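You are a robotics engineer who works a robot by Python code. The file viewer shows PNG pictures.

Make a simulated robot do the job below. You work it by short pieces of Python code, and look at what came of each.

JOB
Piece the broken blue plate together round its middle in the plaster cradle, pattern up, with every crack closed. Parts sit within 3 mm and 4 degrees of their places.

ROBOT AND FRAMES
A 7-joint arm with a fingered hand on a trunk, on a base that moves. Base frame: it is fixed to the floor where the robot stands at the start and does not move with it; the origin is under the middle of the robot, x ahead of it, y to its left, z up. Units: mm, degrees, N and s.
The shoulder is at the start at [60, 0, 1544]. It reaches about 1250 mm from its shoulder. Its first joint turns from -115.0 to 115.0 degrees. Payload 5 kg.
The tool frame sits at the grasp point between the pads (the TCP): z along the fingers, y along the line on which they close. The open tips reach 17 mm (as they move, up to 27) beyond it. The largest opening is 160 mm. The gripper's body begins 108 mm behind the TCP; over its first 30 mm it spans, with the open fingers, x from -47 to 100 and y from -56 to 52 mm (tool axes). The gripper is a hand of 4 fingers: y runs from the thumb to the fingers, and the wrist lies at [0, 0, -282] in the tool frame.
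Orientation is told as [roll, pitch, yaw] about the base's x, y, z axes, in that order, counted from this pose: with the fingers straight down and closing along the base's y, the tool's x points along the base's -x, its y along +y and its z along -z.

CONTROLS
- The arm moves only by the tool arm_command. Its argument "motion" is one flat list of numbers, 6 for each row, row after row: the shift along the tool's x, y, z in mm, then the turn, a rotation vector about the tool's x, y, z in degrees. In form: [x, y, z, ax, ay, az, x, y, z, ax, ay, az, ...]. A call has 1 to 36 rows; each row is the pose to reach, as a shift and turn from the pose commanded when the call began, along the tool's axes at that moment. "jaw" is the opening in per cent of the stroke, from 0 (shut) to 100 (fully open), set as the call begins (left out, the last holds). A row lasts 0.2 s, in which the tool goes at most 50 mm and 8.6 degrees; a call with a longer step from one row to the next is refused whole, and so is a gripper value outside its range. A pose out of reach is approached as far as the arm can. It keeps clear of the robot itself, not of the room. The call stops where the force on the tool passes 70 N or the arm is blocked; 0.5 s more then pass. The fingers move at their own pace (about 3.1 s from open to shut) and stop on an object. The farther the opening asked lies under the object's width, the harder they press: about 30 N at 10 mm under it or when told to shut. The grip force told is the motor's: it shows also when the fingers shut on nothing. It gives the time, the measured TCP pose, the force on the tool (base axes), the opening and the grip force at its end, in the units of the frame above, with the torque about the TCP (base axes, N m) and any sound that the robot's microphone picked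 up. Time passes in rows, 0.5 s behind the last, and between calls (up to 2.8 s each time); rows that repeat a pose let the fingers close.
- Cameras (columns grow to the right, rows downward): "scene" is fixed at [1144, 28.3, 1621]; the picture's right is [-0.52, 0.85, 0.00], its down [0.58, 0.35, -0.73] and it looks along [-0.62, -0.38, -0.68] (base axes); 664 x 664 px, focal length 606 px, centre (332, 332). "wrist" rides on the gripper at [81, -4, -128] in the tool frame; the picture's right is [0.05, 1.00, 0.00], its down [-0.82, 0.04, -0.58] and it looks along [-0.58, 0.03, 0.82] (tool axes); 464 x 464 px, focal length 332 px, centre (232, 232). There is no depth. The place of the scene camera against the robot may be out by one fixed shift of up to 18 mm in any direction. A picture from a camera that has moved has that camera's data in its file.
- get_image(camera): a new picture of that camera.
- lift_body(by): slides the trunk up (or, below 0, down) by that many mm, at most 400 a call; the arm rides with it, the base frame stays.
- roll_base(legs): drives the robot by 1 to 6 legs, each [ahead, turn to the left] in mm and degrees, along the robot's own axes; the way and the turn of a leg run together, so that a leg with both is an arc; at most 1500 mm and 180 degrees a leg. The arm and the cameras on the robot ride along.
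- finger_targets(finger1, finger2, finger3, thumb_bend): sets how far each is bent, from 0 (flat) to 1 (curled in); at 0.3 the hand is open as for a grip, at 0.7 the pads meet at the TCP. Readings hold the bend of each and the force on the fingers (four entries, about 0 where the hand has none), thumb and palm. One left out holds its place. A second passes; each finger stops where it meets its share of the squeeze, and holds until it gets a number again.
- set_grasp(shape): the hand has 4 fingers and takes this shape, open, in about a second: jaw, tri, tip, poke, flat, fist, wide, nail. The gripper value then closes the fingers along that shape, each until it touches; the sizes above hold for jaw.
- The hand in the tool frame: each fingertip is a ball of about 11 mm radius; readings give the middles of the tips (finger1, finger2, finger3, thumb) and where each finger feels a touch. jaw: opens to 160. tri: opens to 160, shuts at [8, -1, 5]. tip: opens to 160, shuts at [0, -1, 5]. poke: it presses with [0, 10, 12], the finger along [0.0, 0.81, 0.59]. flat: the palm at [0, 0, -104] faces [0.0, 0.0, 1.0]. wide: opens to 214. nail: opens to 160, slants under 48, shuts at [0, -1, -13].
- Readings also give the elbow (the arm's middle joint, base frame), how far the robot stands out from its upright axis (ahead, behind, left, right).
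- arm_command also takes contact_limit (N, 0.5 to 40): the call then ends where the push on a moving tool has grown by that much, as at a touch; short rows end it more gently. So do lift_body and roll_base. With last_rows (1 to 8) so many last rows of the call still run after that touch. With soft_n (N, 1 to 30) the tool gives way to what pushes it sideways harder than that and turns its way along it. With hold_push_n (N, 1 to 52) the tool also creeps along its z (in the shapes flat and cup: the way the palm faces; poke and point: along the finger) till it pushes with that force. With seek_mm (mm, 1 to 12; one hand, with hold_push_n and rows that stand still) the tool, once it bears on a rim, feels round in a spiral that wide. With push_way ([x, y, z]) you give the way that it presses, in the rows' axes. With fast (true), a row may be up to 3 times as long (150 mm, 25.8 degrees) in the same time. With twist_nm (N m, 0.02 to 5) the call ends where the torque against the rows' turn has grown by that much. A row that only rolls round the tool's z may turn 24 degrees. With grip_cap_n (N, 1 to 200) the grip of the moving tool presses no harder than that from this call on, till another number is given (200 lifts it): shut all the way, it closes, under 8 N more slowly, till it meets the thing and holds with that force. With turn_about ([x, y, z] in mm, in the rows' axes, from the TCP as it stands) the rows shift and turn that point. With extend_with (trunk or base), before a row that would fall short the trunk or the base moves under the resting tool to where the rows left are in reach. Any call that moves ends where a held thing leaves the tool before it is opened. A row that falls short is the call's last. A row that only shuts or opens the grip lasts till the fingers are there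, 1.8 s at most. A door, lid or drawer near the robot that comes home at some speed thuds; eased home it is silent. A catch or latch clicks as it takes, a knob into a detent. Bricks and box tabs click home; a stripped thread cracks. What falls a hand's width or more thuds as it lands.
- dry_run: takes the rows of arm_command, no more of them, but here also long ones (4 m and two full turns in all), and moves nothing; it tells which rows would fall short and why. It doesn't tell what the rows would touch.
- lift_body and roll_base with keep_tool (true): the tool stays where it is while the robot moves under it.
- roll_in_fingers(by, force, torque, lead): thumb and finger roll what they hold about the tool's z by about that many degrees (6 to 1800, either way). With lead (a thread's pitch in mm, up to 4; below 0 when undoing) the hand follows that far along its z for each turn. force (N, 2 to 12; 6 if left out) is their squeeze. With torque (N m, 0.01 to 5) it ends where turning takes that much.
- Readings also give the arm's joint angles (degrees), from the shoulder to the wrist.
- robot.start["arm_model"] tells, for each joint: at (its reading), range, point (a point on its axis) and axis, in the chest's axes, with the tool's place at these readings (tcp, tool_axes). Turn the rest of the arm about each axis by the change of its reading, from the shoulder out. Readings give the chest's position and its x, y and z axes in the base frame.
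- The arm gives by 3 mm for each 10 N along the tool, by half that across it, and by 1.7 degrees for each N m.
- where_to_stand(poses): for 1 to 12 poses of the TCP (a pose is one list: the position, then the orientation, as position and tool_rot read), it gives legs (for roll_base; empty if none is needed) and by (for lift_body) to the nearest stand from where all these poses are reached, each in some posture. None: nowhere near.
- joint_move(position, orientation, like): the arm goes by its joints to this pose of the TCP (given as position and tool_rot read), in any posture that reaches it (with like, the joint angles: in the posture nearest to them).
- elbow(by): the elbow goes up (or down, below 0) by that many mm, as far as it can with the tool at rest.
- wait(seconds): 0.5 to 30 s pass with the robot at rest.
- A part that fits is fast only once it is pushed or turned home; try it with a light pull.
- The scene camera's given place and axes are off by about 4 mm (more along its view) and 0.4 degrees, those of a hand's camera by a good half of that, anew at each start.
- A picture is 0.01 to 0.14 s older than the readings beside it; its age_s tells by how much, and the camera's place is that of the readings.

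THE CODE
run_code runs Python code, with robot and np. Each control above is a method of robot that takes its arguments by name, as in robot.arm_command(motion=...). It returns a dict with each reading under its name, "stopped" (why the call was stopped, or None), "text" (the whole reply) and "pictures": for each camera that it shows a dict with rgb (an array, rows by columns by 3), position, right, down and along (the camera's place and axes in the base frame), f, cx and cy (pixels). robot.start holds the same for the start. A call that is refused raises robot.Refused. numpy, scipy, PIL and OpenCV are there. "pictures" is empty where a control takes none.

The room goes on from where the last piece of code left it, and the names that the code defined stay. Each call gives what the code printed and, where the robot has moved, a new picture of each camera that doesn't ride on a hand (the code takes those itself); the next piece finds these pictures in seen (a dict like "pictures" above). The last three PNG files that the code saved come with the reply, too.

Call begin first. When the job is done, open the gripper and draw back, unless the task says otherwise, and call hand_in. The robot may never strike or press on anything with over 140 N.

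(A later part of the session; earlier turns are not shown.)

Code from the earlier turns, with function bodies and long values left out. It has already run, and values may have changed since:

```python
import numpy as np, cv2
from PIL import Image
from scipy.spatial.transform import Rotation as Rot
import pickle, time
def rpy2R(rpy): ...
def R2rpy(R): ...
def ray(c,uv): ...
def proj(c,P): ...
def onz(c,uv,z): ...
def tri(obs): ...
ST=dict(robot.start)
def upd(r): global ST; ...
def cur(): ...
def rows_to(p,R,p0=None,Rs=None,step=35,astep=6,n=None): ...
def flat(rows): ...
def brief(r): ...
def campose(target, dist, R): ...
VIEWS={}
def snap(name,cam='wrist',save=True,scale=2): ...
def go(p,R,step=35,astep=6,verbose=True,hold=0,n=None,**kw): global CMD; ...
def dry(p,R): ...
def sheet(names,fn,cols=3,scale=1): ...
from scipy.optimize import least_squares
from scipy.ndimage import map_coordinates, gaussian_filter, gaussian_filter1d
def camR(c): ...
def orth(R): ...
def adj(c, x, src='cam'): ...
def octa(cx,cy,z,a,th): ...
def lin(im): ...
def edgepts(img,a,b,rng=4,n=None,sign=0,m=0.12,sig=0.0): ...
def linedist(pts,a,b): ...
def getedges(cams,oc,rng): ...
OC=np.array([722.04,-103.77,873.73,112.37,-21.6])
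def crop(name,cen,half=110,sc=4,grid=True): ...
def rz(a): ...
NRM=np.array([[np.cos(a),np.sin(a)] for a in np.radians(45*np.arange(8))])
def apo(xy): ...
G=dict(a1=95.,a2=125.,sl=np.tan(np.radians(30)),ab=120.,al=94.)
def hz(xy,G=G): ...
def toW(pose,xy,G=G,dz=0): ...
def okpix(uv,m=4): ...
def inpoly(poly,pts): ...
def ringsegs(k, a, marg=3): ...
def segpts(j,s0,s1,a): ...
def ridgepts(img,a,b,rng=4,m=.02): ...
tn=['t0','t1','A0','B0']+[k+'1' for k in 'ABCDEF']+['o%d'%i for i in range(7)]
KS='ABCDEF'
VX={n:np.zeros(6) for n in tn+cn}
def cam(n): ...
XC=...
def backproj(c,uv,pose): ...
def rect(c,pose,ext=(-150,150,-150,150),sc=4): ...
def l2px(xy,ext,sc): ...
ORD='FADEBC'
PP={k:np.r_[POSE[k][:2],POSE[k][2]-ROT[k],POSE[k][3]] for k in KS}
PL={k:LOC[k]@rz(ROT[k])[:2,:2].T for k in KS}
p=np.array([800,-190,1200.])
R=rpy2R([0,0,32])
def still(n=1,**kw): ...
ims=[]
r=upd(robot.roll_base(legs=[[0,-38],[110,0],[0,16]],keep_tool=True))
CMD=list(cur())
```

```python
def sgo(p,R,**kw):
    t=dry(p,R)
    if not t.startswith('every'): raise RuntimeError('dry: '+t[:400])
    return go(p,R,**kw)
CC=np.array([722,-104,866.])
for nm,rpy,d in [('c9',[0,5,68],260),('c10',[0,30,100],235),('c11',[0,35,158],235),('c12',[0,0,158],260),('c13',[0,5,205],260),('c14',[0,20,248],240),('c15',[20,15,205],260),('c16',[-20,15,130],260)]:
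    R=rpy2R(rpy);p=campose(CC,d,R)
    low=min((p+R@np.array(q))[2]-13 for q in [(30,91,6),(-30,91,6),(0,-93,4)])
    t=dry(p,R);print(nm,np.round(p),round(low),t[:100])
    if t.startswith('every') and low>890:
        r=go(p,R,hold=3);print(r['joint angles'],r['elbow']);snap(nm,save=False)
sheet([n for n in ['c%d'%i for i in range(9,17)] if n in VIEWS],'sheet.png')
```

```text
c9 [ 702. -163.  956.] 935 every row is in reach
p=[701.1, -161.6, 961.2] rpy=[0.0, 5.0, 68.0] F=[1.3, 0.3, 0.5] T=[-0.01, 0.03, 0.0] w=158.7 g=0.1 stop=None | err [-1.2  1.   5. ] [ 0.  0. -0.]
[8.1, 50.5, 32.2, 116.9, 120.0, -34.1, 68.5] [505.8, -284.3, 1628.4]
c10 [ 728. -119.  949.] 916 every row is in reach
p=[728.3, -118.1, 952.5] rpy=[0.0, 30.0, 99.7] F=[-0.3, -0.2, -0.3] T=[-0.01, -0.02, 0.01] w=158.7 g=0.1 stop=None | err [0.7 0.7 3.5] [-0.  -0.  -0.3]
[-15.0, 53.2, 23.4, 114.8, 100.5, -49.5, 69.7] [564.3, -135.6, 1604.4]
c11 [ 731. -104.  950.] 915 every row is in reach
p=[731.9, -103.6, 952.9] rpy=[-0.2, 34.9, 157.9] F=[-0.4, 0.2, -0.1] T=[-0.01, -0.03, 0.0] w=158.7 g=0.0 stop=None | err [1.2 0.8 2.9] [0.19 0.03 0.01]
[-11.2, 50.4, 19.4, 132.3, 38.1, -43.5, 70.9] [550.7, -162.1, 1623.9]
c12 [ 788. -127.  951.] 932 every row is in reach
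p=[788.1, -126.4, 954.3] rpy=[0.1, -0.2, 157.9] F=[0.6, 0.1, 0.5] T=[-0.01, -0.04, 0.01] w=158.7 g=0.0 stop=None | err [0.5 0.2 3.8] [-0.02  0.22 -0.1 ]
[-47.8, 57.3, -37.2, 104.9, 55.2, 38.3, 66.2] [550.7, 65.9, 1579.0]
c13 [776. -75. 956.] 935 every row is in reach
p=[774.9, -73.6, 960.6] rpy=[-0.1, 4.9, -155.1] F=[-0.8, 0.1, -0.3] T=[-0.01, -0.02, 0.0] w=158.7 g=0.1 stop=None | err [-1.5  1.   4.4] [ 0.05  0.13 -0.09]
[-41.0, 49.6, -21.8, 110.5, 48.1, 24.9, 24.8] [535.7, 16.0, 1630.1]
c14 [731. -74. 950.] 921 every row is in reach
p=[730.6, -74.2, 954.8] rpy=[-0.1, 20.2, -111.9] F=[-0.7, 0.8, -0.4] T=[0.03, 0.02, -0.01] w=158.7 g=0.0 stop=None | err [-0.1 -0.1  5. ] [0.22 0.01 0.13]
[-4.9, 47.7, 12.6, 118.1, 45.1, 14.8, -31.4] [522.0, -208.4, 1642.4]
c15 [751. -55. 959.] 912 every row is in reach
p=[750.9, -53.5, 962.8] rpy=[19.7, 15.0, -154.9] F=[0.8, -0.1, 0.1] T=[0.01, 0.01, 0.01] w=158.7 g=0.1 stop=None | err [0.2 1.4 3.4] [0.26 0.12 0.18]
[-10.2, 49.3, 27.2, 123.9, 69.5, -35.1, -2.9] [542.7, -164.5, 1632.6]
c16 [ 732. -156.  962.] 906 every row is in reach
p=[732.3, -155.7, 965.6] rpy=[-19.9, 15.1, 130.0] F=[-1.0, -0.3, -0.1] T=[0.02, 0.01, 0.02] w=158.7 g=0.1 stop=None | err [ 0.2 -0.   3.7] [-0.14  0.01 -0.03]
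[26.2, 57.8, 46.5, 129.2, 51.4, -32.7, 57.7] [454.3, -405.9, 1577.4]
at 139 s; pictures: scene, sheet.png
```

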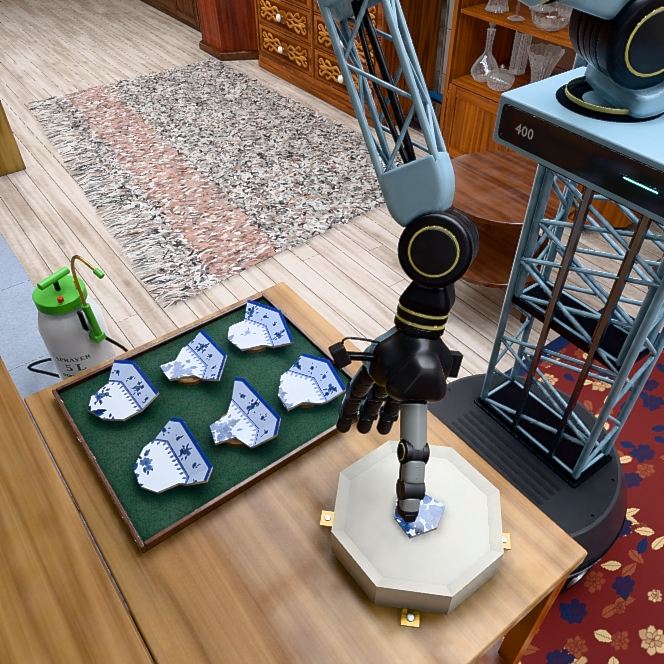

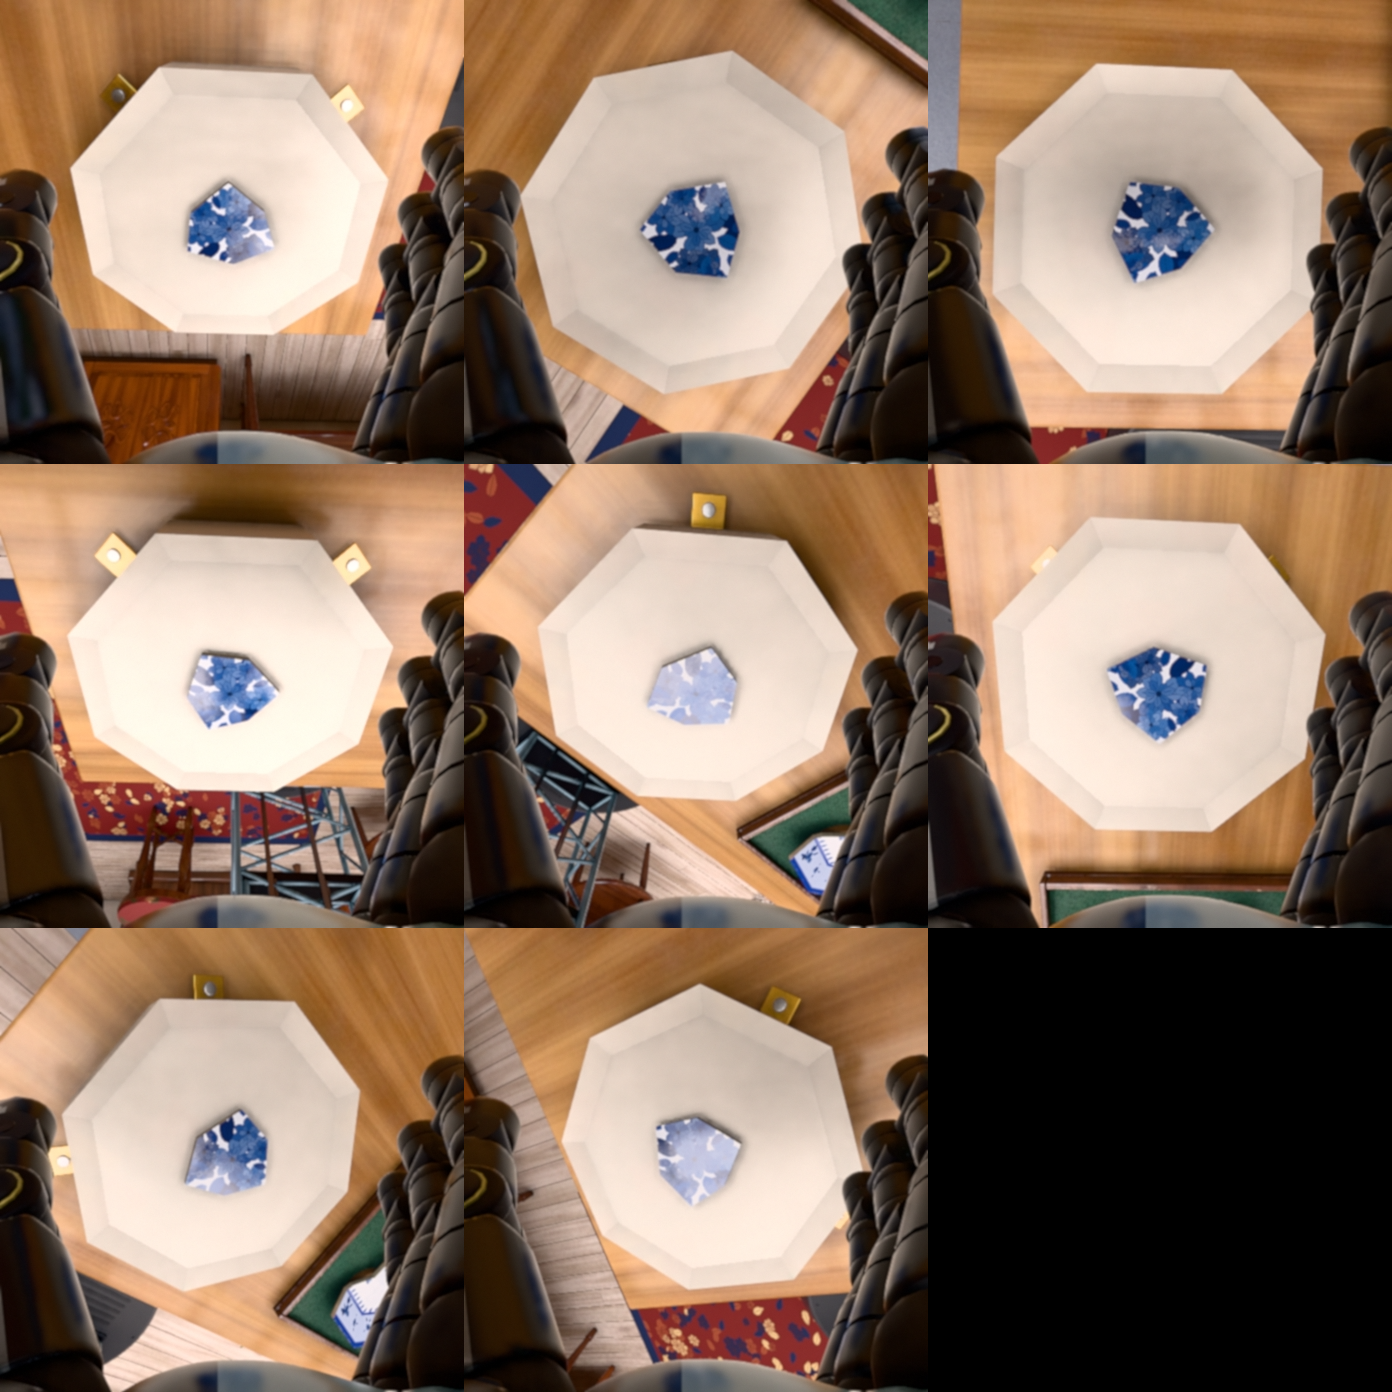

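```python
# crack vertices in plate frame. crack i lies between ORD[i-1] (cw side) and ORD[i]; starts at middle vertex V_i
def crackpts(k,side):
    L=PL[k]
    idx={'A':([3,2,0],[4,5,6,8]),'B':([4,3,2,0],[5,6,8]),'C':([3,2,0],[4,5,6,8]),'D':([4,3,2,0],[5,6,8]),'E':([3,2,0],None),'F':([4,3,2,0],[5,6,8])}
    idx['E']=([3,2,0],[4,5,6,8])
    return L[idx[k][side]]
CR=[]
for i,k in enumerate(ORD):
    a=crackpts(k,0);b=crackpts(ORD[i-1],1);print(k,len(a),len(b),np.round(np.linalg.norm(a-b,axis=1),1))
    CR.append((a+b)/2)
CRn=[len(c) for c in CR]
def clipapo(p,q,a):
    # point on ray p->q where apothem = a
    d=q-p;den=NRM@d;t=np.where(den>1e-9,(a-NRM@p)/np.where(den>1e-9,den,1),1e9);return p+d*t.min()
def octv(a): return octa(0,0,0,a,0)[:,:2]
def offs(p,q,d):
    t=(q-p)/np.linalg.norm(q-p);n=np.array([-t[1],t[0]]);return p+n*d,q+n*d   # to the left
def shardsegs(k,CR,a1,a2,sl,gap):
    # top-face outline segments, CCW (interior on left), 3D in plate frame
    z=lambda p:np.r_[p,max(0,(NRM@p).max()-a1)*sl]
    S=[]
    if k=='M':
        for i in range(6):
            p,q=offs(CR[i][0],CR[(i+1)%6][0],gap/2);S.append((z(p),z(q),'crack'))
        return S
    i=ORD.index(k);j=(i+1)%6
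    for cr,sg in ((CR[i],1),(CR[j],-1)):
        for m in range(len(cr)-1):
            p,q=offs(cr[m],cr[m+1],sg*gap/2)
            if m==len(cr)-2:
                fz=clipapo(p,q,a1);e=clipapo(p,q,a2);lst=[(p,fz),(fz,e)]
            else: lst=[(p,q)]
            for p,q in lst: S.append((z(p),z(q),'crack') if sg>0 else (z(q),z(p),'crack'))
    p,q=offs(CR[j][0],CR[i][0],gap/2);S.append((z(p),z(q),'crack'))
    def ring(a):
        p=clipapo(CR[i][-2],CR[i][-1],a);q=clipapo(CR[j][-2],CR[j][-1],a)
        a0=np.degrees(np.arctan2(p[1],p[0]));da=(np.degrees(np.arctan2(q[1],q[0]))-a0)%360
        vs=sorted([((22.5+45*m-a0)%360,m) for m in range(8) if (22.5+45*m-a0)%360<da])
        V=octv(a);return [p]+[V[m] for _,m in vs]+[q]
    for a,typ in ((a2,'outer'),(a2-GG['bw'],'band'),(a1-GG['lw'],'line')):
        Rg=ring(a)
        for p,q in zip(Rg[:-1],Rg[1:]): S.append((z(p),z(q),typ))
    return S
GG=dict(bw=5.7,lw=1.1)
cn=['c%d'%i for i in range(17)]+['b0']
for n in cn: VX.setdefault(n,np.zeros(6))
for n in cn: VX[n]=np.zeros(6)
AV=tn+cn
def fitline(p,m,thr):
    p=p[m>thr]
    if len(p)<3: return None
    for it in range(3):
        c0=p.mean(0);t=np.linalg.svd(p-c0)[2][0];d=(p-c0)@np.array([t[1],-t[0]])
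        keep=np.abs(d-np.median(d))<max(.35,2*np.median(np.abs(d-np.median(d))))
        if keep.sum()<3: return None
        p=p[keep]
    c0=p.mean(0);t=np.linalg.svd(p-c0)[2][0];s=(p-c0)@t
    if np.std((p-c0)@np.array([t[1],-t[0]]))>.5: return None
    return c0+t*s.std(),c0-t*s.std(),len(p)
def measure(c,Pw,typ,rng,up=None,mask=True,bg='green'):
    uv=proj(c,Pw)
    if np.linalg.norm(uv[0]-uv[1])<9: return None
    if mask and not okpix(np.linspace(uv[0],uv[1],7)).all(): return None
    rgb=c['rgb'].astype(float)
    if typ=='line': p,m=ridgepts(rgb[:,:,0],uv[0],uv[1],rng,m=.08);thr=12
    elif typ=='band': p,m=edgepts(rgb[:,:,0],uv[0],uv[1],rng,sign=1,m=.1);thr=10
    elif typ=='cfloor': p,m=edgepts(rgb.mean(2),uv[0],uv[1],rng,sign=1);thr=1
    elif typ=='ctop': p,m=edgepts(rgb[:,:,2],uv[0],uv[1],rng,sign=1);thr=8
    elif bg=='green': p,m=edgepts(rgb[:,:,2],uv[0],uv[1],rng,sign=1);thr=12
    else: p,m=edgepts(rgb[:,:,0],uv[0],uv[1],rng,sign=-1);thr=15
    return fitline(p,m,thr)
def model(v):
    a1,a2,sl,gap,bw,lw=v[:6];GG.update(bw=bw,lw=lw)
    cr=[];i=6
    for n in CRn: cr.append(v[i:i+2*n].reshape(n,2));i+=2*n
    po={}
    for k in KS: po[k]=np.r_[v[i:i+3],0];i+=3
    for k in KS: po[k][3]=v[i]
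    i+=1;cp=v[i:i+4];i+=4;cz,ca,fz,fa=v[i:i+4];i+=4
    po['M']=cp;segs=[]
    for k in KS+'M':
        Rr=rz(po[k][2]).T;t=po[k][[0,1,3]]
        for p,q,typ in shardsegs(k,cr,a1,a2,sl,gap): segs.append((k,typ,np.array([p,q])@Rr+t))
    for typ,z,a in (('ctop',cz,ca),('cfloor',fz,fa)):
        V=octa(cp[0],cp[1],z,a,cp[2])
        for j in range(8): segs.append(('K',typ,V[[j,(j+1)%8]]))
    return segs,cr,po,i
vm=np.r_[96,130,G['sl'],0.5,5.7,1.1,np.concatenate([c.ravel() for c in CR]),np.concatenate([PP[k][:3] for k in KS]),847.5,OC[0],OC[1],OC[4],868,873,112.4,864,96]
NM=len(vm);vm0=vm.copy()
BASEP=np.array([adj(VIEWS[n],np.zeros(7),'tcp')['position'] for n in AV]);BASER=np.array([camR(adj(VIEWS[n],np.zeros(7),'tcp')) for n in AV])
from functools import lru_cache
@lru_cache(maxsize=4)
def segarr(tv): return np.array([s[2] for s in model(np.array(tv))[0]])
for rng in (4,3,2):
    segs,_,_,_=model(vm);OB=[]
    for vi,n in enumerate(AV):
        c=cam(n)
        for si,(k,typ,Pw) in enumerate(segs):
            if (k in 'MK')!=(n in cn): continue
            t=Pw[1]-Pw[0];out=np.array([t[1],-t[0],0]);out/=np.linalg.norm(out);vd=c['position']-Pw.mean(0);vd/=np.linalg.norm(vd)
            if typ in('crack','ctop') and vd@out>0.02: continue
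            if typ=='outer' and vd@out>-0.3: continue
            if typ in('band','line') and vd@np.r_[-out[:2]*.42,.9]<.6: continue
            o=measure(c,Pw,typ,rng+(1.5 if n in cn else 0),bg='green' if k!='M' else 'white')
            if o: OB.append((vi,si,o[0],o[1],np.sqrt(min(o[2],12)/8)*{'cfloor':.3,'outer':.7}.get(typ,1)))
    vi_=np.array([o[0] for o in OB]);si_=np.array([o[1] for o in OB]);U=np.array([[o[2],o[3]] for o in OB]);Wt=np.array([o[4] for o in OB])
    def f(v):
        S=segarr(tuple(v[:NM]));xc=v[NM:NM+6];vx=v[NM+6:].reshape(-1,6);x=xc+vx
        P=BASEP+np.einsum('nij,nj->ni',BASER,x[:,:3]);Rr=BASER@Rot.from_rotvec(x[:,3:],degrees=True).as_matrix()
        d=np.einsum('nkj,nji->nki',S[si_]-P[vi_][:,None],Rr[vi_]);uv=232+332.2*d[...,:2]/d[...,2:]
        t=uv[:,1]-uv[:,0];t/=np.linalg.norm(t,axis=1)[:,None];nn=np.stack([t[:,1],-t[:,0]],1)
        res=np.einsum('nki,ni->nk',U-uv[:,:1],nn)*Wt[:,None]/.25
        return np.r_[res.ravel(),xc[:3]/2,xc[3:]/.25,(vx/np.array([.6]*3+[.12]*3)).ravel(),(v[:NM]-vm0)/10*.3,(v[5]-1.1)/.1]
    s=least_squares(f,np.r_[vm,XC[:6],np.concatenate([VX[n] for n in AV])],loss='soft_l1',f_scale=1.5,max_nfev=15)
    vm=s.x[:NM];XC=np.r_[s.x[NM:NM+6],0]
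    for n,x in zip(AV,s.x[NM+6:].reshape(-1,6)): VX[n]=x
    print(len(OB),np.round(vm[:6],2),np.round(vm[-9:],2),np.round(XC,2),np.median(np.abs(s.fun[:2*len(OB)]))*.25)
print(np.round(np.array([VX[n] for n in AV]).std(0),2))
segs,CR,PO,_=model(vm)
for k in PO: print(k,np.round(PO[k],1))
print([np.round(c,1).tolist() for c in CR])
print(np.round(np.array([VX[n] for n in cn]),2))
```

```text
F 4 4 [0.9 1.3 0.9 4.4]
A 3 3 [0.8 1.5 0.8]
D 4 4 [0.2 0.7 1.4 1.1]
E 3 3 [0.4 0.8 0.2]
B 4 4 [0.8 1.1 1.2 1.5]
C 3 3 [0.9 1.4 2.4]
785 [ 95.87 130.14   0.48  -0.3    5.89   1.08] [ 847.41  721.93 -103.44  -21.13  868.79  872.38  112.96  864.27   96.35] [-0.3   0.95  0.9  -0.1   0.25 -0.17  0.  ] 0.1374431017304749
780 [ 95.6  129.85   0.48  -0.52   5.89   1.07] [ 850.28  722.14 -103.5   -21.22  867.95  870.9   114.67  862.73   97.8 ] [-0.01  1.02 -1.76 -0.08  0.2  -0.1   0.  ] 0.12187853863577637
776 [ 95.59 129.83   0.48  -0.52   5.88   1.07] [ 850.3   722.08 -103.46  -21.21  868.09  871.05  114.6   862.94   97.77] [ 0.07  1.04 -1.76 -0.08  0.2  -0.11  0.  ] 0.1175401099426522
[0.46 0.97 0.87 0.13 0.07 0.05]
A [ 604.5 -551.3   95.4  850.3]
B [ 671.  -393.8  -80.1  850.3]
C [ 721.  -615.1 -154.   850.3]
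D [ 784.5 -455.8   25.3  850.3]
E [ 852.1 -641.7 -379.5  850.3]
F [ 904.4 -495.7  156.   850.3]
M [ 722.1 -103.5  -21.2  868.1]
[[[30.2, -12.8], [46.8, -36.7], [78.5, -40.1], [111.3, -69.9]], [[33.1, 21.4], [60.1, 48.7], [117.5, 65.2]], [[-5.0, 33.5], [-20.2, 62.3], [-4.7, 89.2], [-19.8, 128.9]], [[-37.3, 16.4], [-62.2, 38.9], [-129.8, 38.5]], [[-26.4, -16.0], [-42.1, -39.2], [-72.4, -48.9], [-104.5, -78.6]], [[1.0, -37.5], [15.6, -78.5], [-4.5, -128.3]]]
[[-0.1  -0.18 -1.27  0.06 -0.    0.01]
 [ 0.35 -0.29 -0.83  0.26  0.11  0.  ]
 [ 0.63 -0.21 -0.89  0.04  0.08 -0.01]
 [-0.13  0.01 -0.72 -0.   -0.    0.03]
 [-0.23 -0.17  0.27  0.03 -0.04  0.04]
 [-0.06 -0.33 -1.11  0.11 -0.07  0.01]
 [ 0.39 -0.13 -0.05  0.04  0.19 -0.  ]
 [-0.1   0.23  0.58  0.09 -0.   -0.02]
 [-0.3  -0.5  -0.49  0.17 -0.01 -0.  ]
 [-0.13 -0.66 -0.84  0.01  0.02  0.02]
 [-0.34 -0.13  0.49 -0.02 -0.02 -0.04]
 [ 0.08  0.41  1.68 -0.03  0.02  0.  ]
 [ 0.28 -0.7   0.29  0.04  0.04  0.02]
 [ 0.54 -2.01 -0.52  0.05  0.03 -0.06]
 [ 0.14 -0.97  0.93 -0.02 -0.01  0.02]
 [-0.37 -1.21 -0.79 -0.02 -0.02 -0.03]
 [ 0.28 -0.45  0.55  0.07 -0.02 -0.02]
 [-0.17  0.13 -2.19 -0.07 -0.01  0.02]]
at 139 s; pictures: none, as the robot has not moved
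```

```python
def f2(v,usek=1,wpri=1):
    S=segarr(tuple(v[:NM]));xc=v[NM:NM+6];vx=v[NM+6:-2].reshape(-1,6);x=xc+vx;df,k1=v[-2:]
    P=BASEP+np.einsum('nij,nj->ni',BASER,x[:,:3]);Rr=BASER@Rot.from_rotvec(x[:,3:],degrees=True).as_matrix()
    d=np.einsum('nkj,nji->nki',S[si_]-P[vi_][:,None],Rr[vi_]);uv=d[...,:2]/d[...,2:]
    Un=(U-232)/(332.2+df);Un=Un*(1+k1*(Un**2).sum(-1,keepdims=True))
    t=uv[:,1]-uv[:,0];t/=np.linalg.norm(t,axis=1)[:,None];nn=np.stack([t[:,1],-t[:,0]],1)
    res=np.einsum('nki,ni->nk',Un-uv[:,:1],nn)*332.2*Wt[:,None]/.25
    return np.r_[res.ravel(),xc[:3]/2,xc[3:]/.25,(vx/np.array([.6]*3+[.12]*3)).ravel(),(v[:NM]-vm0)/10*.3,(v[5]-1.1)/.1,df/10,k1/.1]
s2=least_squares(f2,np.r_[s.x,0,0],loss='soft_l1',f_scale=1.5,max_nfev=25,x_scale='jac')
v=s2.x;print(s.cost,s2.cost,np.round(v[:6],2),np.round(v[NM-9:NM],2),np.round(v[NM:NM+6],2),v[-2:],np.median(np.abs(s2.fun[:2*len(OB)]))*.25)
print(np.round(v[NM+6:-2].reshape(-1,6).std(0),2))
res=s2.fun[:2*len(OB)].reshape(-1,2)*.25/Wt[:,None]
ty=np.array([segs[i][1]+segs[i][0].replace('M','m') if segs[i][0]=='M' else segs[i][1] for i in si_])
for t in set(ty): print(t,(ty==t).sum(),np.round(np.median(res[ty==t]),2),np.round(np.median(np.abs(res[ty==t])),2),np.round(res[ty==t].std(),2))
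for i,n in enumerate(AV): print(n,(vi_==i).sum(),np.round(res[vi_==i].std(),2),np.round(v[NM+6:-2].reshape(-1,6)[i],2))
```

```text
694.0075919057414 692.2851652525526 [ 95.55 129.78   0.48  -0.51   5.88   1.08] [ 850.27  722.07 -103.46  -21.21  868.09  871.03  114.53  862.93   97.72] [ 0.08  1.02 -1.8  -0.08  0.19 -0.11] [ 0.13719854 -0.00232423] 0.1174184177586622
[0.46 0.95 0.84 0.14 0.07 0.05]
cfloor 108 -0.05 0.31 1.05
crack 248 -0.03 0.12 0.2
crackm 67 0.09 0.2 0.28
outer 31 0.02 0.14 0.25
band 108 -0.01 0.11 0.15
ctop 115 0.0 0.05 0.08
line 99 0.04 0.19 0.42
t0 53 0.23 [ 0.7   0.01  1.5  -0.13 -0.02 -0.09]
t1 56 0.19 [-0.56  0.22  0.83 -0.12 -0.04  0.01]
A0 21 0.18 [-0.06  0.04 -0.19 -0.2   0.06  0.04]
B0 21 0.17 [-1.28  0.24 -0.36 -0.2  -0.07  0.02]
A1 23 0.16 [ 0.28 -0.27 -1.09 -0.01 -0.03 -0.01]
B1 24 0.14 [ 0.11 -0.57 -0.58  0.06  0.04  0.07]
C1 24 0.31 [-0.36 -0.01 -0.2  -0.03 -0.03  0.09]
D1 30 0.22 [ 0.2  -0.17  1.65  0.07  0.04  0.01]
E1 16 0.34 [ 0.15  0.12 -0.09  0.01 -0.05 -0.04]
F1 18 0.2 [0.33 0.49 0.32 0.27 0.12 0.03]
o0 19 0.43 [ 0.88  1.29  0.56 -0.02  0.01  0.06]
o1 22 0.35 [ 0.64  0.24  1.   -0.25  0.03  0.05]
o2 36 0.31 [-0.04  0.62  0.46 -0.39  0.1   0.  ]
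o3 31 0.25 [-0.06  0.83  0.06 -0.29 -0.04  0.01]
o4 33 0.29 [-1.17  1.8  -0.13 -0.05 -0.04 -0.1 ]
o5 26 0.18 [-0.67  3.08  0.21  0.05 -0.11 -0.04]
o6 33 0.26 [-0.34  2.76  0.55  0.08 -0.22 -0.14]
c0 18 0.24 [-0.1  -0.18 -1.22  0.05 -0.    0.01]
c1 13 0.17 [ 0.35 -0.28 -0.8   0.26  0.11  0.  ]
c2 17 0.63 [ 0.63 -0.2  -0.85  0.04  0.08 -0.01]
c3 19 0.57 [-0.13  0.01 -0.71 -0.   -0.    0.03]
c4 21 0.83 [-0.23 -0.16  0.27  0.02 -0.04  0.04]
c5 16 0.65 [-0.06 -0.32 -1.1   0.11 -0.07  0.01]
c6 17 0.55 [ 0.38 -0.12 -0.03  0.04  0.19 -0.  ]
c7 18 0.83 [-0.1   0.22  0.58  0.09 -0.   -0.02]
c8 16 0.63 [-0.3  -0.48 -0.46  0.17 -0.01 -0.  ]
c9 17 0.85 [-0.13 -0.64 -0.84  0.01  0.02  0.02]
c10 15 0.78 [-0.34 -0.13  0.46 -0.02 -0.02 -0.04]
c11 15 0.26 [ 0.08  0.42  1.65 -0.04  0.02 -0.  ]
c12 18 0.86 [ 0.28 -0.67  0.29  0.05  0.04  0.02]
c13 13 0.6 [ 0.53 -1.98 -0.52  0.06  0.03 -0.05]
c14 17 0.89 [ 0.13 -0.96  0.91 -0.02 -0.02  0.02]
c15 15 0.8 [-0.37 -1.18 -0.8  -0.02 -0.02 -0.03]
c16 12 0.77 [ 0.27 -0.43  0.55  0.07 -0.02 -0.02]
b0 13 0.23 [-0.16  0.12 -2.13 -0.07 -0.    0.02]
at 139 s; pictures: none, as the robot has not moved
```

```python
isM=np.array([s_[0]=='M' for s_ in segs])[si_]
def f3(v):
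    S=segarr(tuple(v[:NM]));xc=v[NM:NM+6];vx=v[NM+6:-2].reshape(-1,6);x=xc+vx;bm,bl=v[-2:]
    P=BASEP+np.einsum('nij,nj->ni',BASER,x[:,:3]);Rr=BASER@Rot.from_rotvec(x[:,3:],degrees=True).as_matrix()
    d=np.einsum('nkj,nji->nki',S[si_]-P[vi_][:,None],Rr[vi_]);uv=232+332.2*d[...,:2]/d[...,2:]
    t=uv[:,1]-uv[:,0];t/=np.linalg.norm(t,axis=1)[:,None];nn=np.stack([t[:,1],-t[:,0]],1)
    res=(np.einsum('nki,ni->nk',U-uv[:,:1],nn)+(bm*isM)[:,None])*Wt[:,None]/.25
    res=np.sign(res)*np.sqrt(2*1.5**2*(np.sqrt(1+(res/1.5)**2)-1))
    return np.r_[res.ravel(),xc[:3]/2,xc[3:]/.25,(vx/np.array([.6]*3+[.12]*3)).ravel(),(v[:NM]-vm0)/10*.3,(v[5]-1.1)/.1,bl]
s3=least_squares(f3,np.r_[s.x,0,0],max_nfev=30,x_scale='jac')
v=s3.x;print(s3.cost,s3.status,np.round(v[:6],2),np.round(v[NM-9:NM],2),np.round(v[NM:NM+6],2),v[-2:])
vx=v[NM+6:-2].reshape(-1,6);print(np.round(vx.std(0),2))
cov=np.linalg.inv(s3.jac.T@s3.jac);print(np.round(np.sqrt(np.diag(cov))[NM-9:NM+6],2))
vm=v[:NM];XC=np.r_[v[NM:NM+6],0]
for n,x in zip(AV,vx): VX[n]=x
segs,CR,PO,_=model(vm)
for k in PO: print(k,np.round(PO[k],1))
print([np.round(c,1).tolist() for c in CR])
```

```text
639.4140277899413 2 [ 95.95 130.27   0.48  -0.48   5.92   1.09] [ 846.96  721.85 -103.53  -21.19  870.92  873.11  112.72  865.01   96.22] [ 0.02  1.04  0.91 -0.1   0.2  -0.13] [-1.1815428  0.       ]
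[0.37 0.41 0.57 0.1  0.06 0.04]
[0.57 0.19 0.19 0.08 0.55 0.55 0.22 0.56 0.19 0.19 0.19 0.6  0.03 0.04
 0.07]
A [ 604.2 -551.3   95.5  847. ]
B [ 670.9 -393.4  -80.1  847. ]
C [ 721.  -615.2 -153.9  847. ]
D [ 784.6 -455.5   25.3  847. ]
E [ 852.5 -641.7 -379.5  847. ]
F [ 904.9 -495.5  156.   847. ]
M [ 721.8 -103.5  -21.2  870.9]
[[[30.4, -13.0], [47.0, -36.8], [78.8, -40.2], [111.3, -69.9]], [[33.4, 21.5], [60.3, 48.8], [117.4, 65.2]], [[-5.1, 33.8], [-20.2, 62.6], [-4.7, 89.5], [-19.7, 128.9]], [[-37.6, 16.6], [-62.5, 39.0], [-129.8, 38.7]], [[-26.7, -16.2], [-42.3, -39.4], [-72.7, -49.1], [-104.6, -78.6]], [[1.1, -37.9], [15.6, -78.8], [-4.4, -128.3]]]
at 139 s; pictures: none, as the robot has not moved
```

```python
G.update(a1=vm[0],a2=vm[1],sl=vm[2]);CP=PO['M'].copy();ZF=865.0
pickle.dump(dict(vm=vm,XC=XC,VX=VX,CR=CR,PO=PO),open('model.pk','wb'))
def c2w(xy,z): return np.r_[rz(CP[2])[:2,:2]@np.asarray(xy,float)+CP[:2],z]
def tipsW():
    p,R=cur();return p+np.array(ST['fingertips'])@R.T
def settle(p,R,tol=.6,it=3,**kw):
    # closed-loop small corrections of the measured pose
    for i in range(it):
        pm,Rm=cur();e=np.asarray(p)-pm;er=Rot.from_matrix(R@Rm.T).as_rotvec(degrees=True)
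        if np.linalg.norm(e)<tol and np.linalg.norm(er)<.35: break
        r=go(CMD[0]+e*.9,Rot.from_rotvec(er*(.7 if np.linalg.norm(er)>.25 else 0),degrees=True).as_matrix()@CMD[1],verbose=False,hold=1,**kw)
        if r['stopped']: print('stopped',r['stopped']);break
    pm,Rm=cur();print('settled',np.round(pm-p,1),np.round(Rot.from_matrix(Rm@R.T).as_rotvec(degrees=True),2),ST['contact_force'])
R=rpy2R([5,0,68.8]);th=np.array([0,-65,4.5])
p=c2w((-65,0),ZF+13)-R@th
sgo(p+[0,0,60],R,jaw=65,hold=4)
sgo(p+[0,0,12],R,step=15,hold=2);settle(p+[0,0,12],R)
print(tipsW())
r=go(CMD[0]-[0,0,18],CMD[1],step=1,contact_limit=2);print(r['text']);print(tipsW())
r=upd(robot.wait(seconds=1));print(brief(r),r['finger forces'],tipsW())
snap('p0')
```

```text
p=[600.7, -55.0, 949.8] rpy=[5.0, 0.1, 68.8] F=[0.2, -0.3, -0.4] T=[-0.02, 0.01, 0.04] w=103.9 g=0.0 stop=None | err [-0.5  1.8  1.7] [-0.09  0.04 -0.  ]
p=[600.9, -56.4, 902.2] rpy=[5.0, 0.1, 68.8] F=[0.2, -0.7, 0.2] T=[0.0, -0.01, -0.02] w=103.9 g=0.0 stop=None | err [-0.3  0.4  2.1] [-0.09  0.04 -0.  ]
settled [-0.3  1.2  1.2] [-0.13 -0.06  0.  ] [-1.0, 0.4, -0.4]
[[531.8682935  -61.32728596 899.46650773]
 [542.10649079 -32.79834454 899.78086085]
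 [553.52064163  -4.83505971 898.87982684]
 [659.84442501 -78.37418553 891.46632145]]
p=[600.9, -57.7, 891.1] rpy=[4.9, 0.1, 68.8] F=[-0.3, 1.0, -0.4] T=[0.0, 0.0, 0.02] w=103.9 g=0.1 stop=stopped in row 15: the force on the tool changed by as much as was asked; the commanded pose now lies on the row's line, as far along as the tool got | err [0. 0. 0.] [0. 0. 0.]
time: 148.2
position: [600.9, -57.7, 891.1]
tool_rot: [4.9, 0.1, 68.8]
contact_force: [-0.3, 1.0, -0.4]
ft_torque: [0.0, 0.0, 0.02]
gripper_width: 103.9
grip_force: 0.1
shape: jaw
bend: [0.44, 0.44, 0.44, 0.44]
finger forces: [0.0, 0.1, 0.0, 0.0, 0.0, 0.0]
fingertips: [[30.3, 61.9, 7.2], [0.0, 62.7, 6.9], [-30.2, 62.1, 7.7], [-0.1, -63.8, 4.4]]
joint angles: [16.2, 66.9, 47.6, 126.6, 92.6, -42.2, 96.3]
elbow: [530.1, -363.8, 1509.1]
joints allow a turn about the tool's z of: [130.0, -260.0]
trunk travel left (down, up): [-693.0, 297.0]
robot x, y, heading: [88.1, -71.7, -22.6]
stands out: [598.0, 310.0, 350.0, 350.0]
chest position: [87.6, -71.6, 1343.4]
chest axes: [[0.9217, -0.3879, -0.0002], [0.3879, 0.9217, -0.0001], [0.0002, 0.0, 1.0]]
stopped in row 15: the force on the tool changed by as much as was asked; the commanded pose now lies on the row's line, as far along as the tool got
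[[531.8682935  -63.42728596 889.26650773]
 [542.10649079 -34.89834454 889.58086085]
 [553.52064163  -6.93505971 888.67982684]
 [659.84442501 -80.47418553 881.26632145]]
p=[600.8, -57.6, 891.2] rpy=[5.0, 0.1, 68.8] F=[-0.4, -0.4, -0.1] T=[-0.02, -0.01, -0.05] w=103.9 g=0.0 stop=None [0.0, 0.0, 0.0, 0.1, 0.0, 0.0] [[531.76538104 -63.32595277 889.47522481]
 [542.00417784 -34.79724137 889.7909238 ]
 [553.41694694  -6.83342233 888.88896697]
 [659.72826446 -80.3681237  881.25604755]]
at 149 s; pictures: scene, p0.png
```

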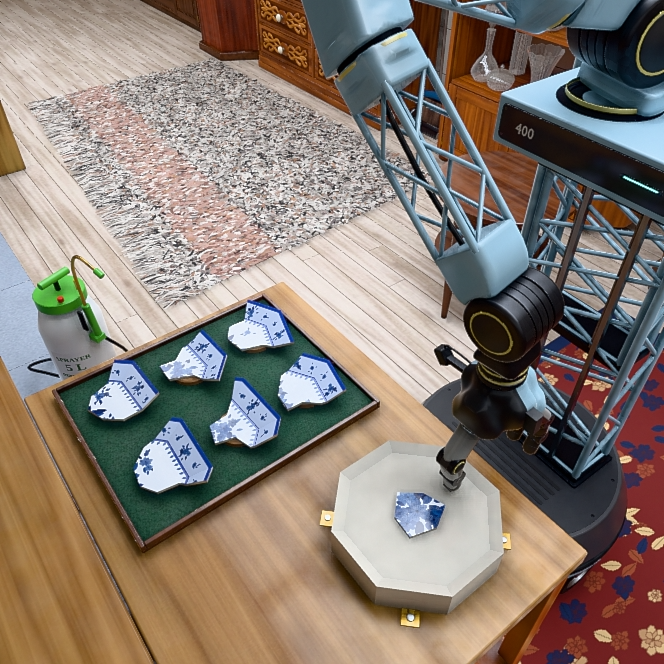

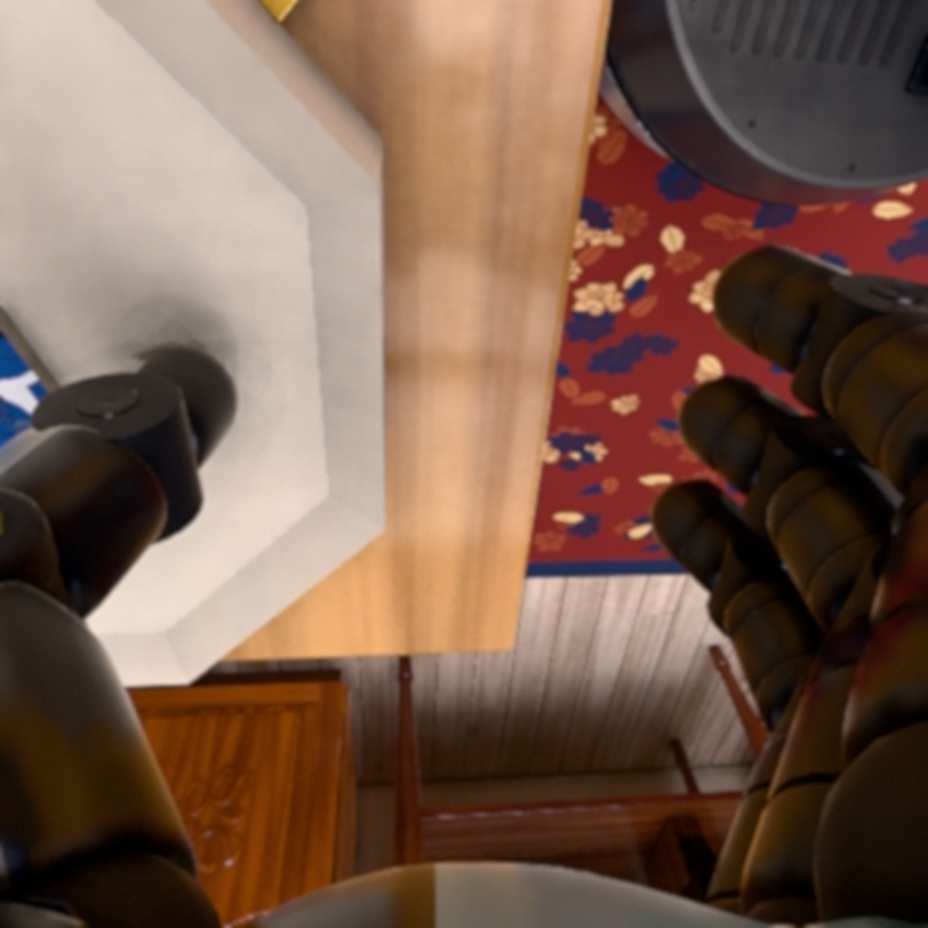

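```python
def rel(d,n=1,hold=3,**kw): return go(CMD[0]+np.asarray(d,float),CMD[1],n=n,hold=hold,verbose=False,**kw)
for i in range(9):
    r=rel([0,0,-.8],hold=4)
    print(r['position'],r['contact_force'],r['finger forces'],np.round(tipsW()[3],1),r['fingertips'][3],[k for k in r if 'touch' in k])
    if r['contact_force'][2]>4: break
print(r['text'])
```

```text
[599.4, -55.7, 889.8] [-0.1, 0.2, -1.1] [0.0, 0.0, 0.1, 0.0, 0.0, 0.1] [658.3 -78.5 879.9] [-0.1, -63.8, 4.4] []
[599.4, -55.6, 889.7] [0.1, 0.6, 0.1] [0.0, 0.1, 0.0, 0.0, 0.0, 0.0] [658.3 -78.4 879.8] [-0.1, -63.8, 4.4] []
[599.8, -56.0, 889.1] [0.1, 0.1, 0.6] [0.0, 0.0, 0.0, 0.0, 0.3, 0.1] [658.7 -78.8 879.3] [-0.1, -63.8, 4.4] []
[600.5, -57.0, 887.1] [-0.6, 0.4, 2.1] [0.0, 0.1, 0.0, 0.0, 1.1, 0.0] [660.1 -80.1 877.6] [0.1, -64.5, 4.2] ['touch']
[601.8, -57.5, 887.6] [0.1, -0.2, 3.0] [0.0, 0.0, 0.1, 0.0, 2.8, 0.0] [661.4 -80.8 878.2] [0.1, -64.5, 4.2] ['touch']
[601.9, -57.6, 887.5] [0.1, -0.3, 3.2] [0.0, 0.0, 0.0, 0.1, 2.8, 0.1] [661.5 -80.9 878.1] [0.1, -64.5, 4.2] ['touch']
[601.9, -57.8, 887.4] [1.3, 0.2, 6.7] [0.1, 0.0, 0.2, 0.0, 5.4, 0.0] [661.6 -80.8 878.4] [0.1, -64.5, 4.2] ['touch']
time: 157.1
position: [601.9, -57.8, 887.4]
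tool_rot: [4.3, 0.1, 69.0]
contact_force: [1.3, 0.2, 6.7]
mean force: [1.21, 0.36, 5.67]
ft_torque: [-0.14, -0.38, 0.06]
gripper_width: 103.5
grip_force: 0.1
shape: jaw
bend: [0.44, 0.44, 0.44, 0.44]
finger forces: [0.1, 0.0, 0.2, 0.0, 5.4, 0.0]
fingertips: [[30.3, 61.9, 7.2], [0.0, 62.7, 6.9], [-30.2, 62.1, 7.7], [0.1, -64.5, 4.2]]
touch: [-, -, -, [0.5, -72.6, 16.9]]
joint angles: [15.9, 67.0, 47.1, 126.7, 91.0, -41.9, 97.6]
elbow: [529.5, -364.4, 1507.0]
joints allow a turn about the tool's z of: [130.0, -260.0]
trunk travel left (down, up): [-693.0, 297.0]
robot x, y, heading: [88.1, -71.7, -22.6]
stands out: [598.0, 310.0, 350.0, 350.0]
chest position: [87.3, -71.5, 1343.4]
chest axes: [[0.9217, -0.3879, 0.0], [0.3879, 0.9217, -0.0001], [0.0, 0.0001, 1.0]]
at 157 s; pictures: scene
```

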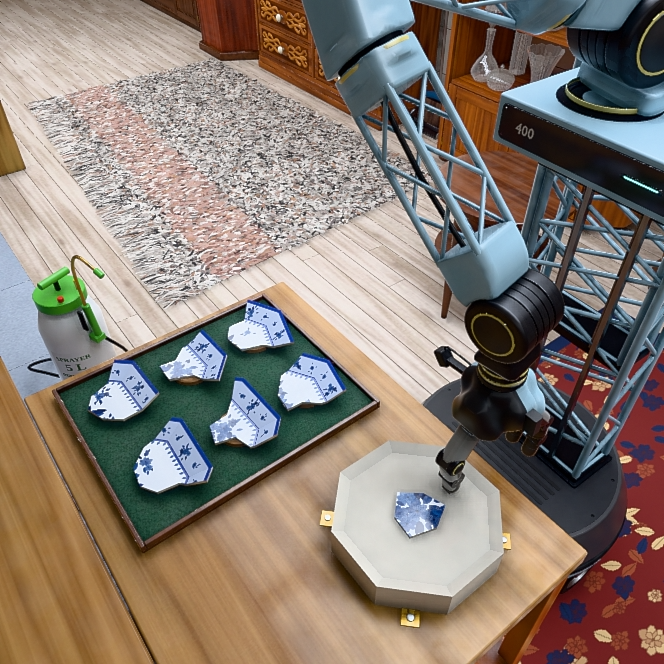

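```python
rel([0,0,60],n=5,hold=0)
# tray corners (top outer) from t0,t1
tc=[]
for a,b in [((201,142),(160,96)),((779,185),(837,150))]:
    P,_=tri([(cam('t0'),np.array(a)/2),(cam('t1'),np.array(b)/2)]);tc.append(P);print(P)
for obs in ([('E1',(800-464,585-464)),('o3',(368,487-464))],[('F1',(1024-928,568-464)),('o2',(1014-928,3))]):
    P,e=tri([(cam(n),np.array(u,float)) for n,u in obs]);tc.append(P);print(P,e)
print('table',tri([(cam('t0'),np.array((172,52))/2),(cam('A1'),(374,400))]))
POLY={}
for k in KS+'M':
    S=shardsegs(k,CR,G['a1'],G['a2'],G['sl'],0.4)
    if k=='M': POLY[k]=np.array([s_[0][:2] for s_ in S]);continue
    i=ORD.index(k);j=(i+1)%6
    out=[s_ for s_ in S if s_[2]=='outer']
    POLY[k]=np.array(list(CR[i][:-1])+[o[0][:2] for o in out]+[out[-1][1][:2]]+list(CR[j][:-1][::-1]))
COM={}
for k in KS:
    X,Y=np.meshgrid(np.arange(-140,140,1.),np.arange(-140,140,1.));m=np.zeros(X.shape,np.uint8)
    cv2.fillPoly(m,[np.round((POLY[k]+140)*16).astype(np.int32)],1,shift=4)
    wt=m*np.where(apo(np.stack([X,Y],-1))>96,1.11,1);cm=np.array([(wt*X).sum(),(wt*Y).sum()])/wt.sum();COM[k]=cm
    print(k,'area',wt.sum().round(),'com',cm.round(1),'r',np.hypot(*cm).round(1),'ang',np.degrees(np.arctan2(cm[1],cm[0])).round(1)%360,'apo',apo(cm).round(1))
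def P2W(k,xy): return toW(PO[k],xy)
for k in 'EF':
    i=ORD.index(k);m=P2W(k,(CR[i][0]+CR[(i+1)%6][0])/2);print(k,m,linedist(m[None,:2],tc[2][:2],tc[3][:2]))
for k in 'AB':
    print(k,np.abs(linedist(P2W(k,POLY[k])[:,:2],tc[0][:2],tc[1][:2])).min())
```

```text
[ 422.60244243 -587.76374518  835.41406484]
[ 549.46873103 -252.52069006  835.12548137]
[ 819.48950723 -736.86847048  843.01816237] [array([-0.4,  0.1]), array([ 0.4, -0. ])]
[ 949.39801195 -405.51301887  833.77716933] [array([0.3, 0. ]), array([-0.4, -0. ])]
table (array([ 357.02992294, -591.09592215,  826.94796986]), [array([-1.8, -1.9]), array([-2.7, -2.5])])
A area 10048.0 com [37.1 81.4] r 89.5 ang 65.5 apo 83.8
B area 9023.0 com [-37.5 -80.9] r 89.2 ang 245.1 apo 83.7
C area 8626.0 com [ 47.3 -78.8] r 91.9 ang 301.0 apo 89.1
D area 9162.0 com [-57.6  73.8] r 93.7 ang 128.0 apo 92.9
E area 9420.0 com [-87.7 -11.3] r 88.4 ang 187.3 apo 87.7
F area 10302.0 com [89.   1.9] r 89.0 ang 1.3 apo 89.0
E [ 822.21753998 -630.83569996  846.96087939] [-36.16243776]
F [ 873.98214744 -486.40881366  846.96087939] [-40.68546701]
A 16.220845585910315
B 23.828649016553214
at 159 s; pictures: scene
```

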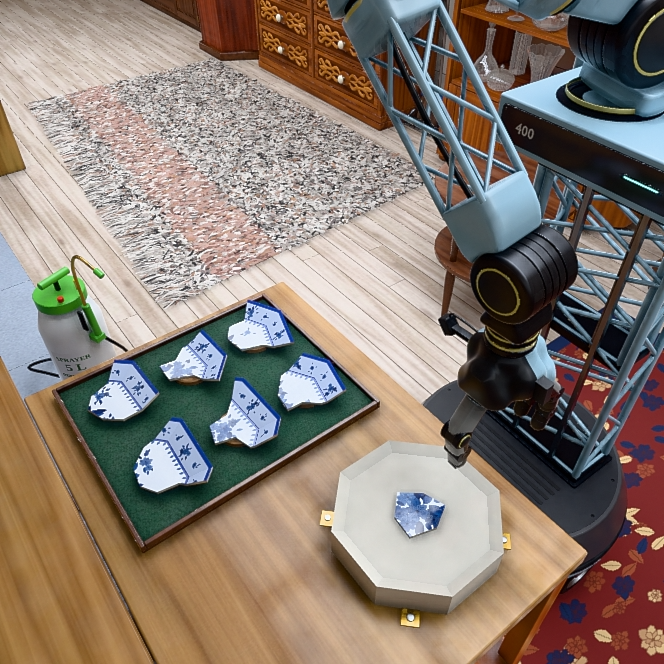

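```python
def H(R,p):
    T=np.eye(4);T[:3,:3]=R;T[:3,3]=p;return T
def Hp(po): return H(rz(po[2]),[po[0],po[1],po[3]])
def app(T,P): return np.asarray(P,float)@T[:3,:3].T+T[:3,3]
inv=np.linalg.inv
TPL={};TS=1.5
def samp(img,uv): return cv2.remap(img,(uv[...,0]-.5).astype(np.float32),(uv[...,1]-.5).astype(np.float32),cv2.INTER_LINEAR,borderMode=cv2.BORDER_CONSTANT,borderValue=0)
def samp2(img,uv): return map_coordinates(img,[uv[...,1]-.5,uv[...,0]-.5],order=1,mode='nearest')
for k in KS+'M':
    lo=POLY[k].min(0)-2;hi=POLY[k].max(0)+2
    X,Y=np.meshgrid(np.arange(lo[0],hi[0],1/TS),np.arange(lo[1],hi[1],1/TS));xy=np.stack([X,Y],-1)
    P=np.concatenate([xy,hz(xy)[...,None]],-1)
    dist=inpoly(POLY[k],xy.reshape(-1,2)).reshape(X.shape)
    vs=[k+'1']+([k+'0'] if k in 'AB' else []) if k!='M' else ['c10','c11','c14']
    im=np.mean([samp2(cam(n)['rgb'][:,:,0].astype(float),proj(cam(n),app(Hp(PO[k]),P))) for n in vs],0)
    rgb=np.mean([samp(cam(n)['rgb'],proj(cam(n),app(Hp(PO[k]),P))) for n in vs],0)
    TPL[k]=dict(P=P,im=im,rgb=rgb,m=dist>(1.8 if k!='M' else 2.2),dist=dist,c=np.r_[COM.get(k,np.zeros(2)),0])
def mblur(a,m,s): return cv2.GaussianBlur(a*m,(0,0),s)/np.maximum(cv2.GaussianBlur(m,(0,0),s),1e-3)
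def lnorm(a,m,s0):
    if s0>0: a=mblur(a,m,s0)
    h=a-mblur(a,m,7+s0);sd=np.sqrt(mblur(h*h,m,12+s0));return h/(sd+.25*np.sqrt((h*h*m).sum()/m.sum()))
def fingermask(c,dil=4):
    a=cv2.GaussianBlur(c['rgb'].astype(np.float32),(0,0),1.5)
    m=((a.max(2)<95)&(a[...,2]-a[...,0]<14)&(a[...,1]-a[...,0]<12)).astype(np.uint8)
    m=cv2.morphologyEx(m,cv2.MORPH_OPEN,np.ones((5,5),np.uint8));m=cv2.morphologyEx(m,cv2.MORPH_CLOSE,np.ones((13,13),np.uint8))
    return cv2.dilate(m,np.ones((2*dil+1,)*2,np.uint8))
def dT(T,v,cen):
    D=H(Rot.from_rotvec(v[3:6],degrees=True).as_matrix(),v[:3]);C=H(np.eye(3),cen);return T@C@D@inv(C)
def fitpose(cs,k,T0,dof=(0,1,2,3,4,5),pri=(9,9,9,9,9,9),scales=(4,2,.7),occ=None):
    if isinstance(cs,dict): cs=[cs]
    t=TPL[k];dof=list(dof);v=np.zeros(6);pri=np.array(pri,float)
    imgs=[c['rgb'][:,:,0].astype(float) for c in cs];fm=[fingermask(c) if c['rgb'].shape[0]==464 else np.zeros(c['rgb'].shape[:2],np.uint8) for c in cs]
    if occ is not None: fm=[a|b for a,b in zip(fm,occ)]
    for s0 in scales:
        ms=[]
        for c,f_ in zip(cs,fm):
            uv=proj(c,app(dT(T0,v,t['c']),t['P']));n=c['rgb'].shape[0]
            ms.append((t['m']&(uv.min(-1)>3)&(uv.max(-1)<n-3)&(samp(f_,uv)==0)).astype(float))
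        use=[i for i in range(len(cs)) if ms[i].sum()>400]
        if not use: return None,0,0
        tn_={i:lnorm(t['im'],ms[i],s0) for i in use}
        def f(u):
            w=np.zeros(6);w[dof]=u;Pw=app(dT(T0,w,t['c']),t['P']);res=[]
            for i in use:
                d=(lnorm(samp2(imgs[i],proj(cs[i],Pw)),ms[i],np.hypot(s0,.6))-tn_[i])[ms[i]>0][::2]
                res.append(d/np.sqrt(1+np.abs(d)/.6))
            return np.r_[np.concatenate(res),u/pri[dof]*2]
        def jac(u):
            f0=f(u);return np.stack([(f(u+.15*e)-f(u-.15*e))/.3 for e in np.eye(len(u))],1)
        s=least_squares(f,v[dof],jac=jac,max_nfev=10,xtol=1e-3,ftol=1e-4);v[dof]=s.x
    T=dT(T0,v,t['c']);Pw=app(T,t['P'])
    a=np.concatenate([lnorm(samp2(imgs[i],proj(cs[i],Pw)),ms[i],1)[ms[i]>0] for i in use]);b=np.concatenate([lnorm(t['im'],ms[i],1)[ms[i]>0] for i in use])
    return T,v,(round(float(np.corrcoef(a,b)[0,1]),3),round(float(np.mean([ms[i].sum() for i in use])/t['m'].sum()),2))
def outline3(k):
    P=POLY[k];out=[]
    for p,q in zip(P,np.roll(P,-1,0)):
        for u in np.linspace(0,1,12,endpoint=False): out.append(p+(q-p)*u)
    out=np.array(out);return np.c_[out,hz(out)]
def overlay(c,Ts,fn,sc=2,pts=None,box=None):
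    im=cv2.resize(c['rgb'],None,fx=sc,fy=sc,interpolation=cv2.INTER_CUBIC)
    for k,T in Ts:
        uv=proj(c,app(T,outline3(k)))*sc-.5;cv2.polylines(im,[np.round(uv*16).astype(np.int32)],True,(255,0,0),1,cv2.LINE_AA,4)
    for P,rad in (pts or []):
        uv=proj(c,P)*sc;cv2.circle(im,(int(uv[0]),int(uv[1])),int(rad*c['f']*sc/((P-c['position'])@c['along'])),(0,255,0),1,cv2.LINE_AA)
    if box: im=im[box[1]*sc:box[3]*sc,box[0]*sc:box[2]*sc]
    Image.fromarray(im).save(fn)
t_=time.time()
for k,n in [('E','o3'),('E','o4'),('C','o6'),('F','o2'),('D','o5'),('M','c9'),('M','c15')]:
    T0=dT(Hp(PO[k]),np.array([2,-2,0,0,0,2.]),TPL[k]['c'])
    T,v,q=fitpose(cam(n),k,T0,dof=(0,1,5));print(k,n,np.round(v,2),q)
T,v,q=fitpose(cam('o3'),'E',Hp(PO['E']));print(np.round(v,2),q,time.time()-t_)
```

```text
E o3 [-1.88  2.07  0.    0.    0.   -1.96] (0.996, 1.0)
E o4 [-1.94  1.86  0.    0.    0.   -1.88] (0.99, 1.0)
C o6 [-1.82  2.1   0.    0.    0.   -2.01] (0.995, 1.0)
F o2 [-1.98  2.05  0.    0.    0.   -2.02] (0.975, 1.0)
D o5 [-2.09  1.83  0.    0.    0.   -2.07] (0.99, 1.0)
M c9 [-2.    1.82  0.    0.    0.   -2.09] (0.928, 1.0)
M c15 [-1.8   2.16  0.    0.    0.   -1.96] (0.923, 1.0)
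[ 0.02 -0.01 -0.14  0.09  0.16  0.03] (0.996, 1.0) 10.096531391143799
at 159 s; pictures: none, as the robot has not moved
```

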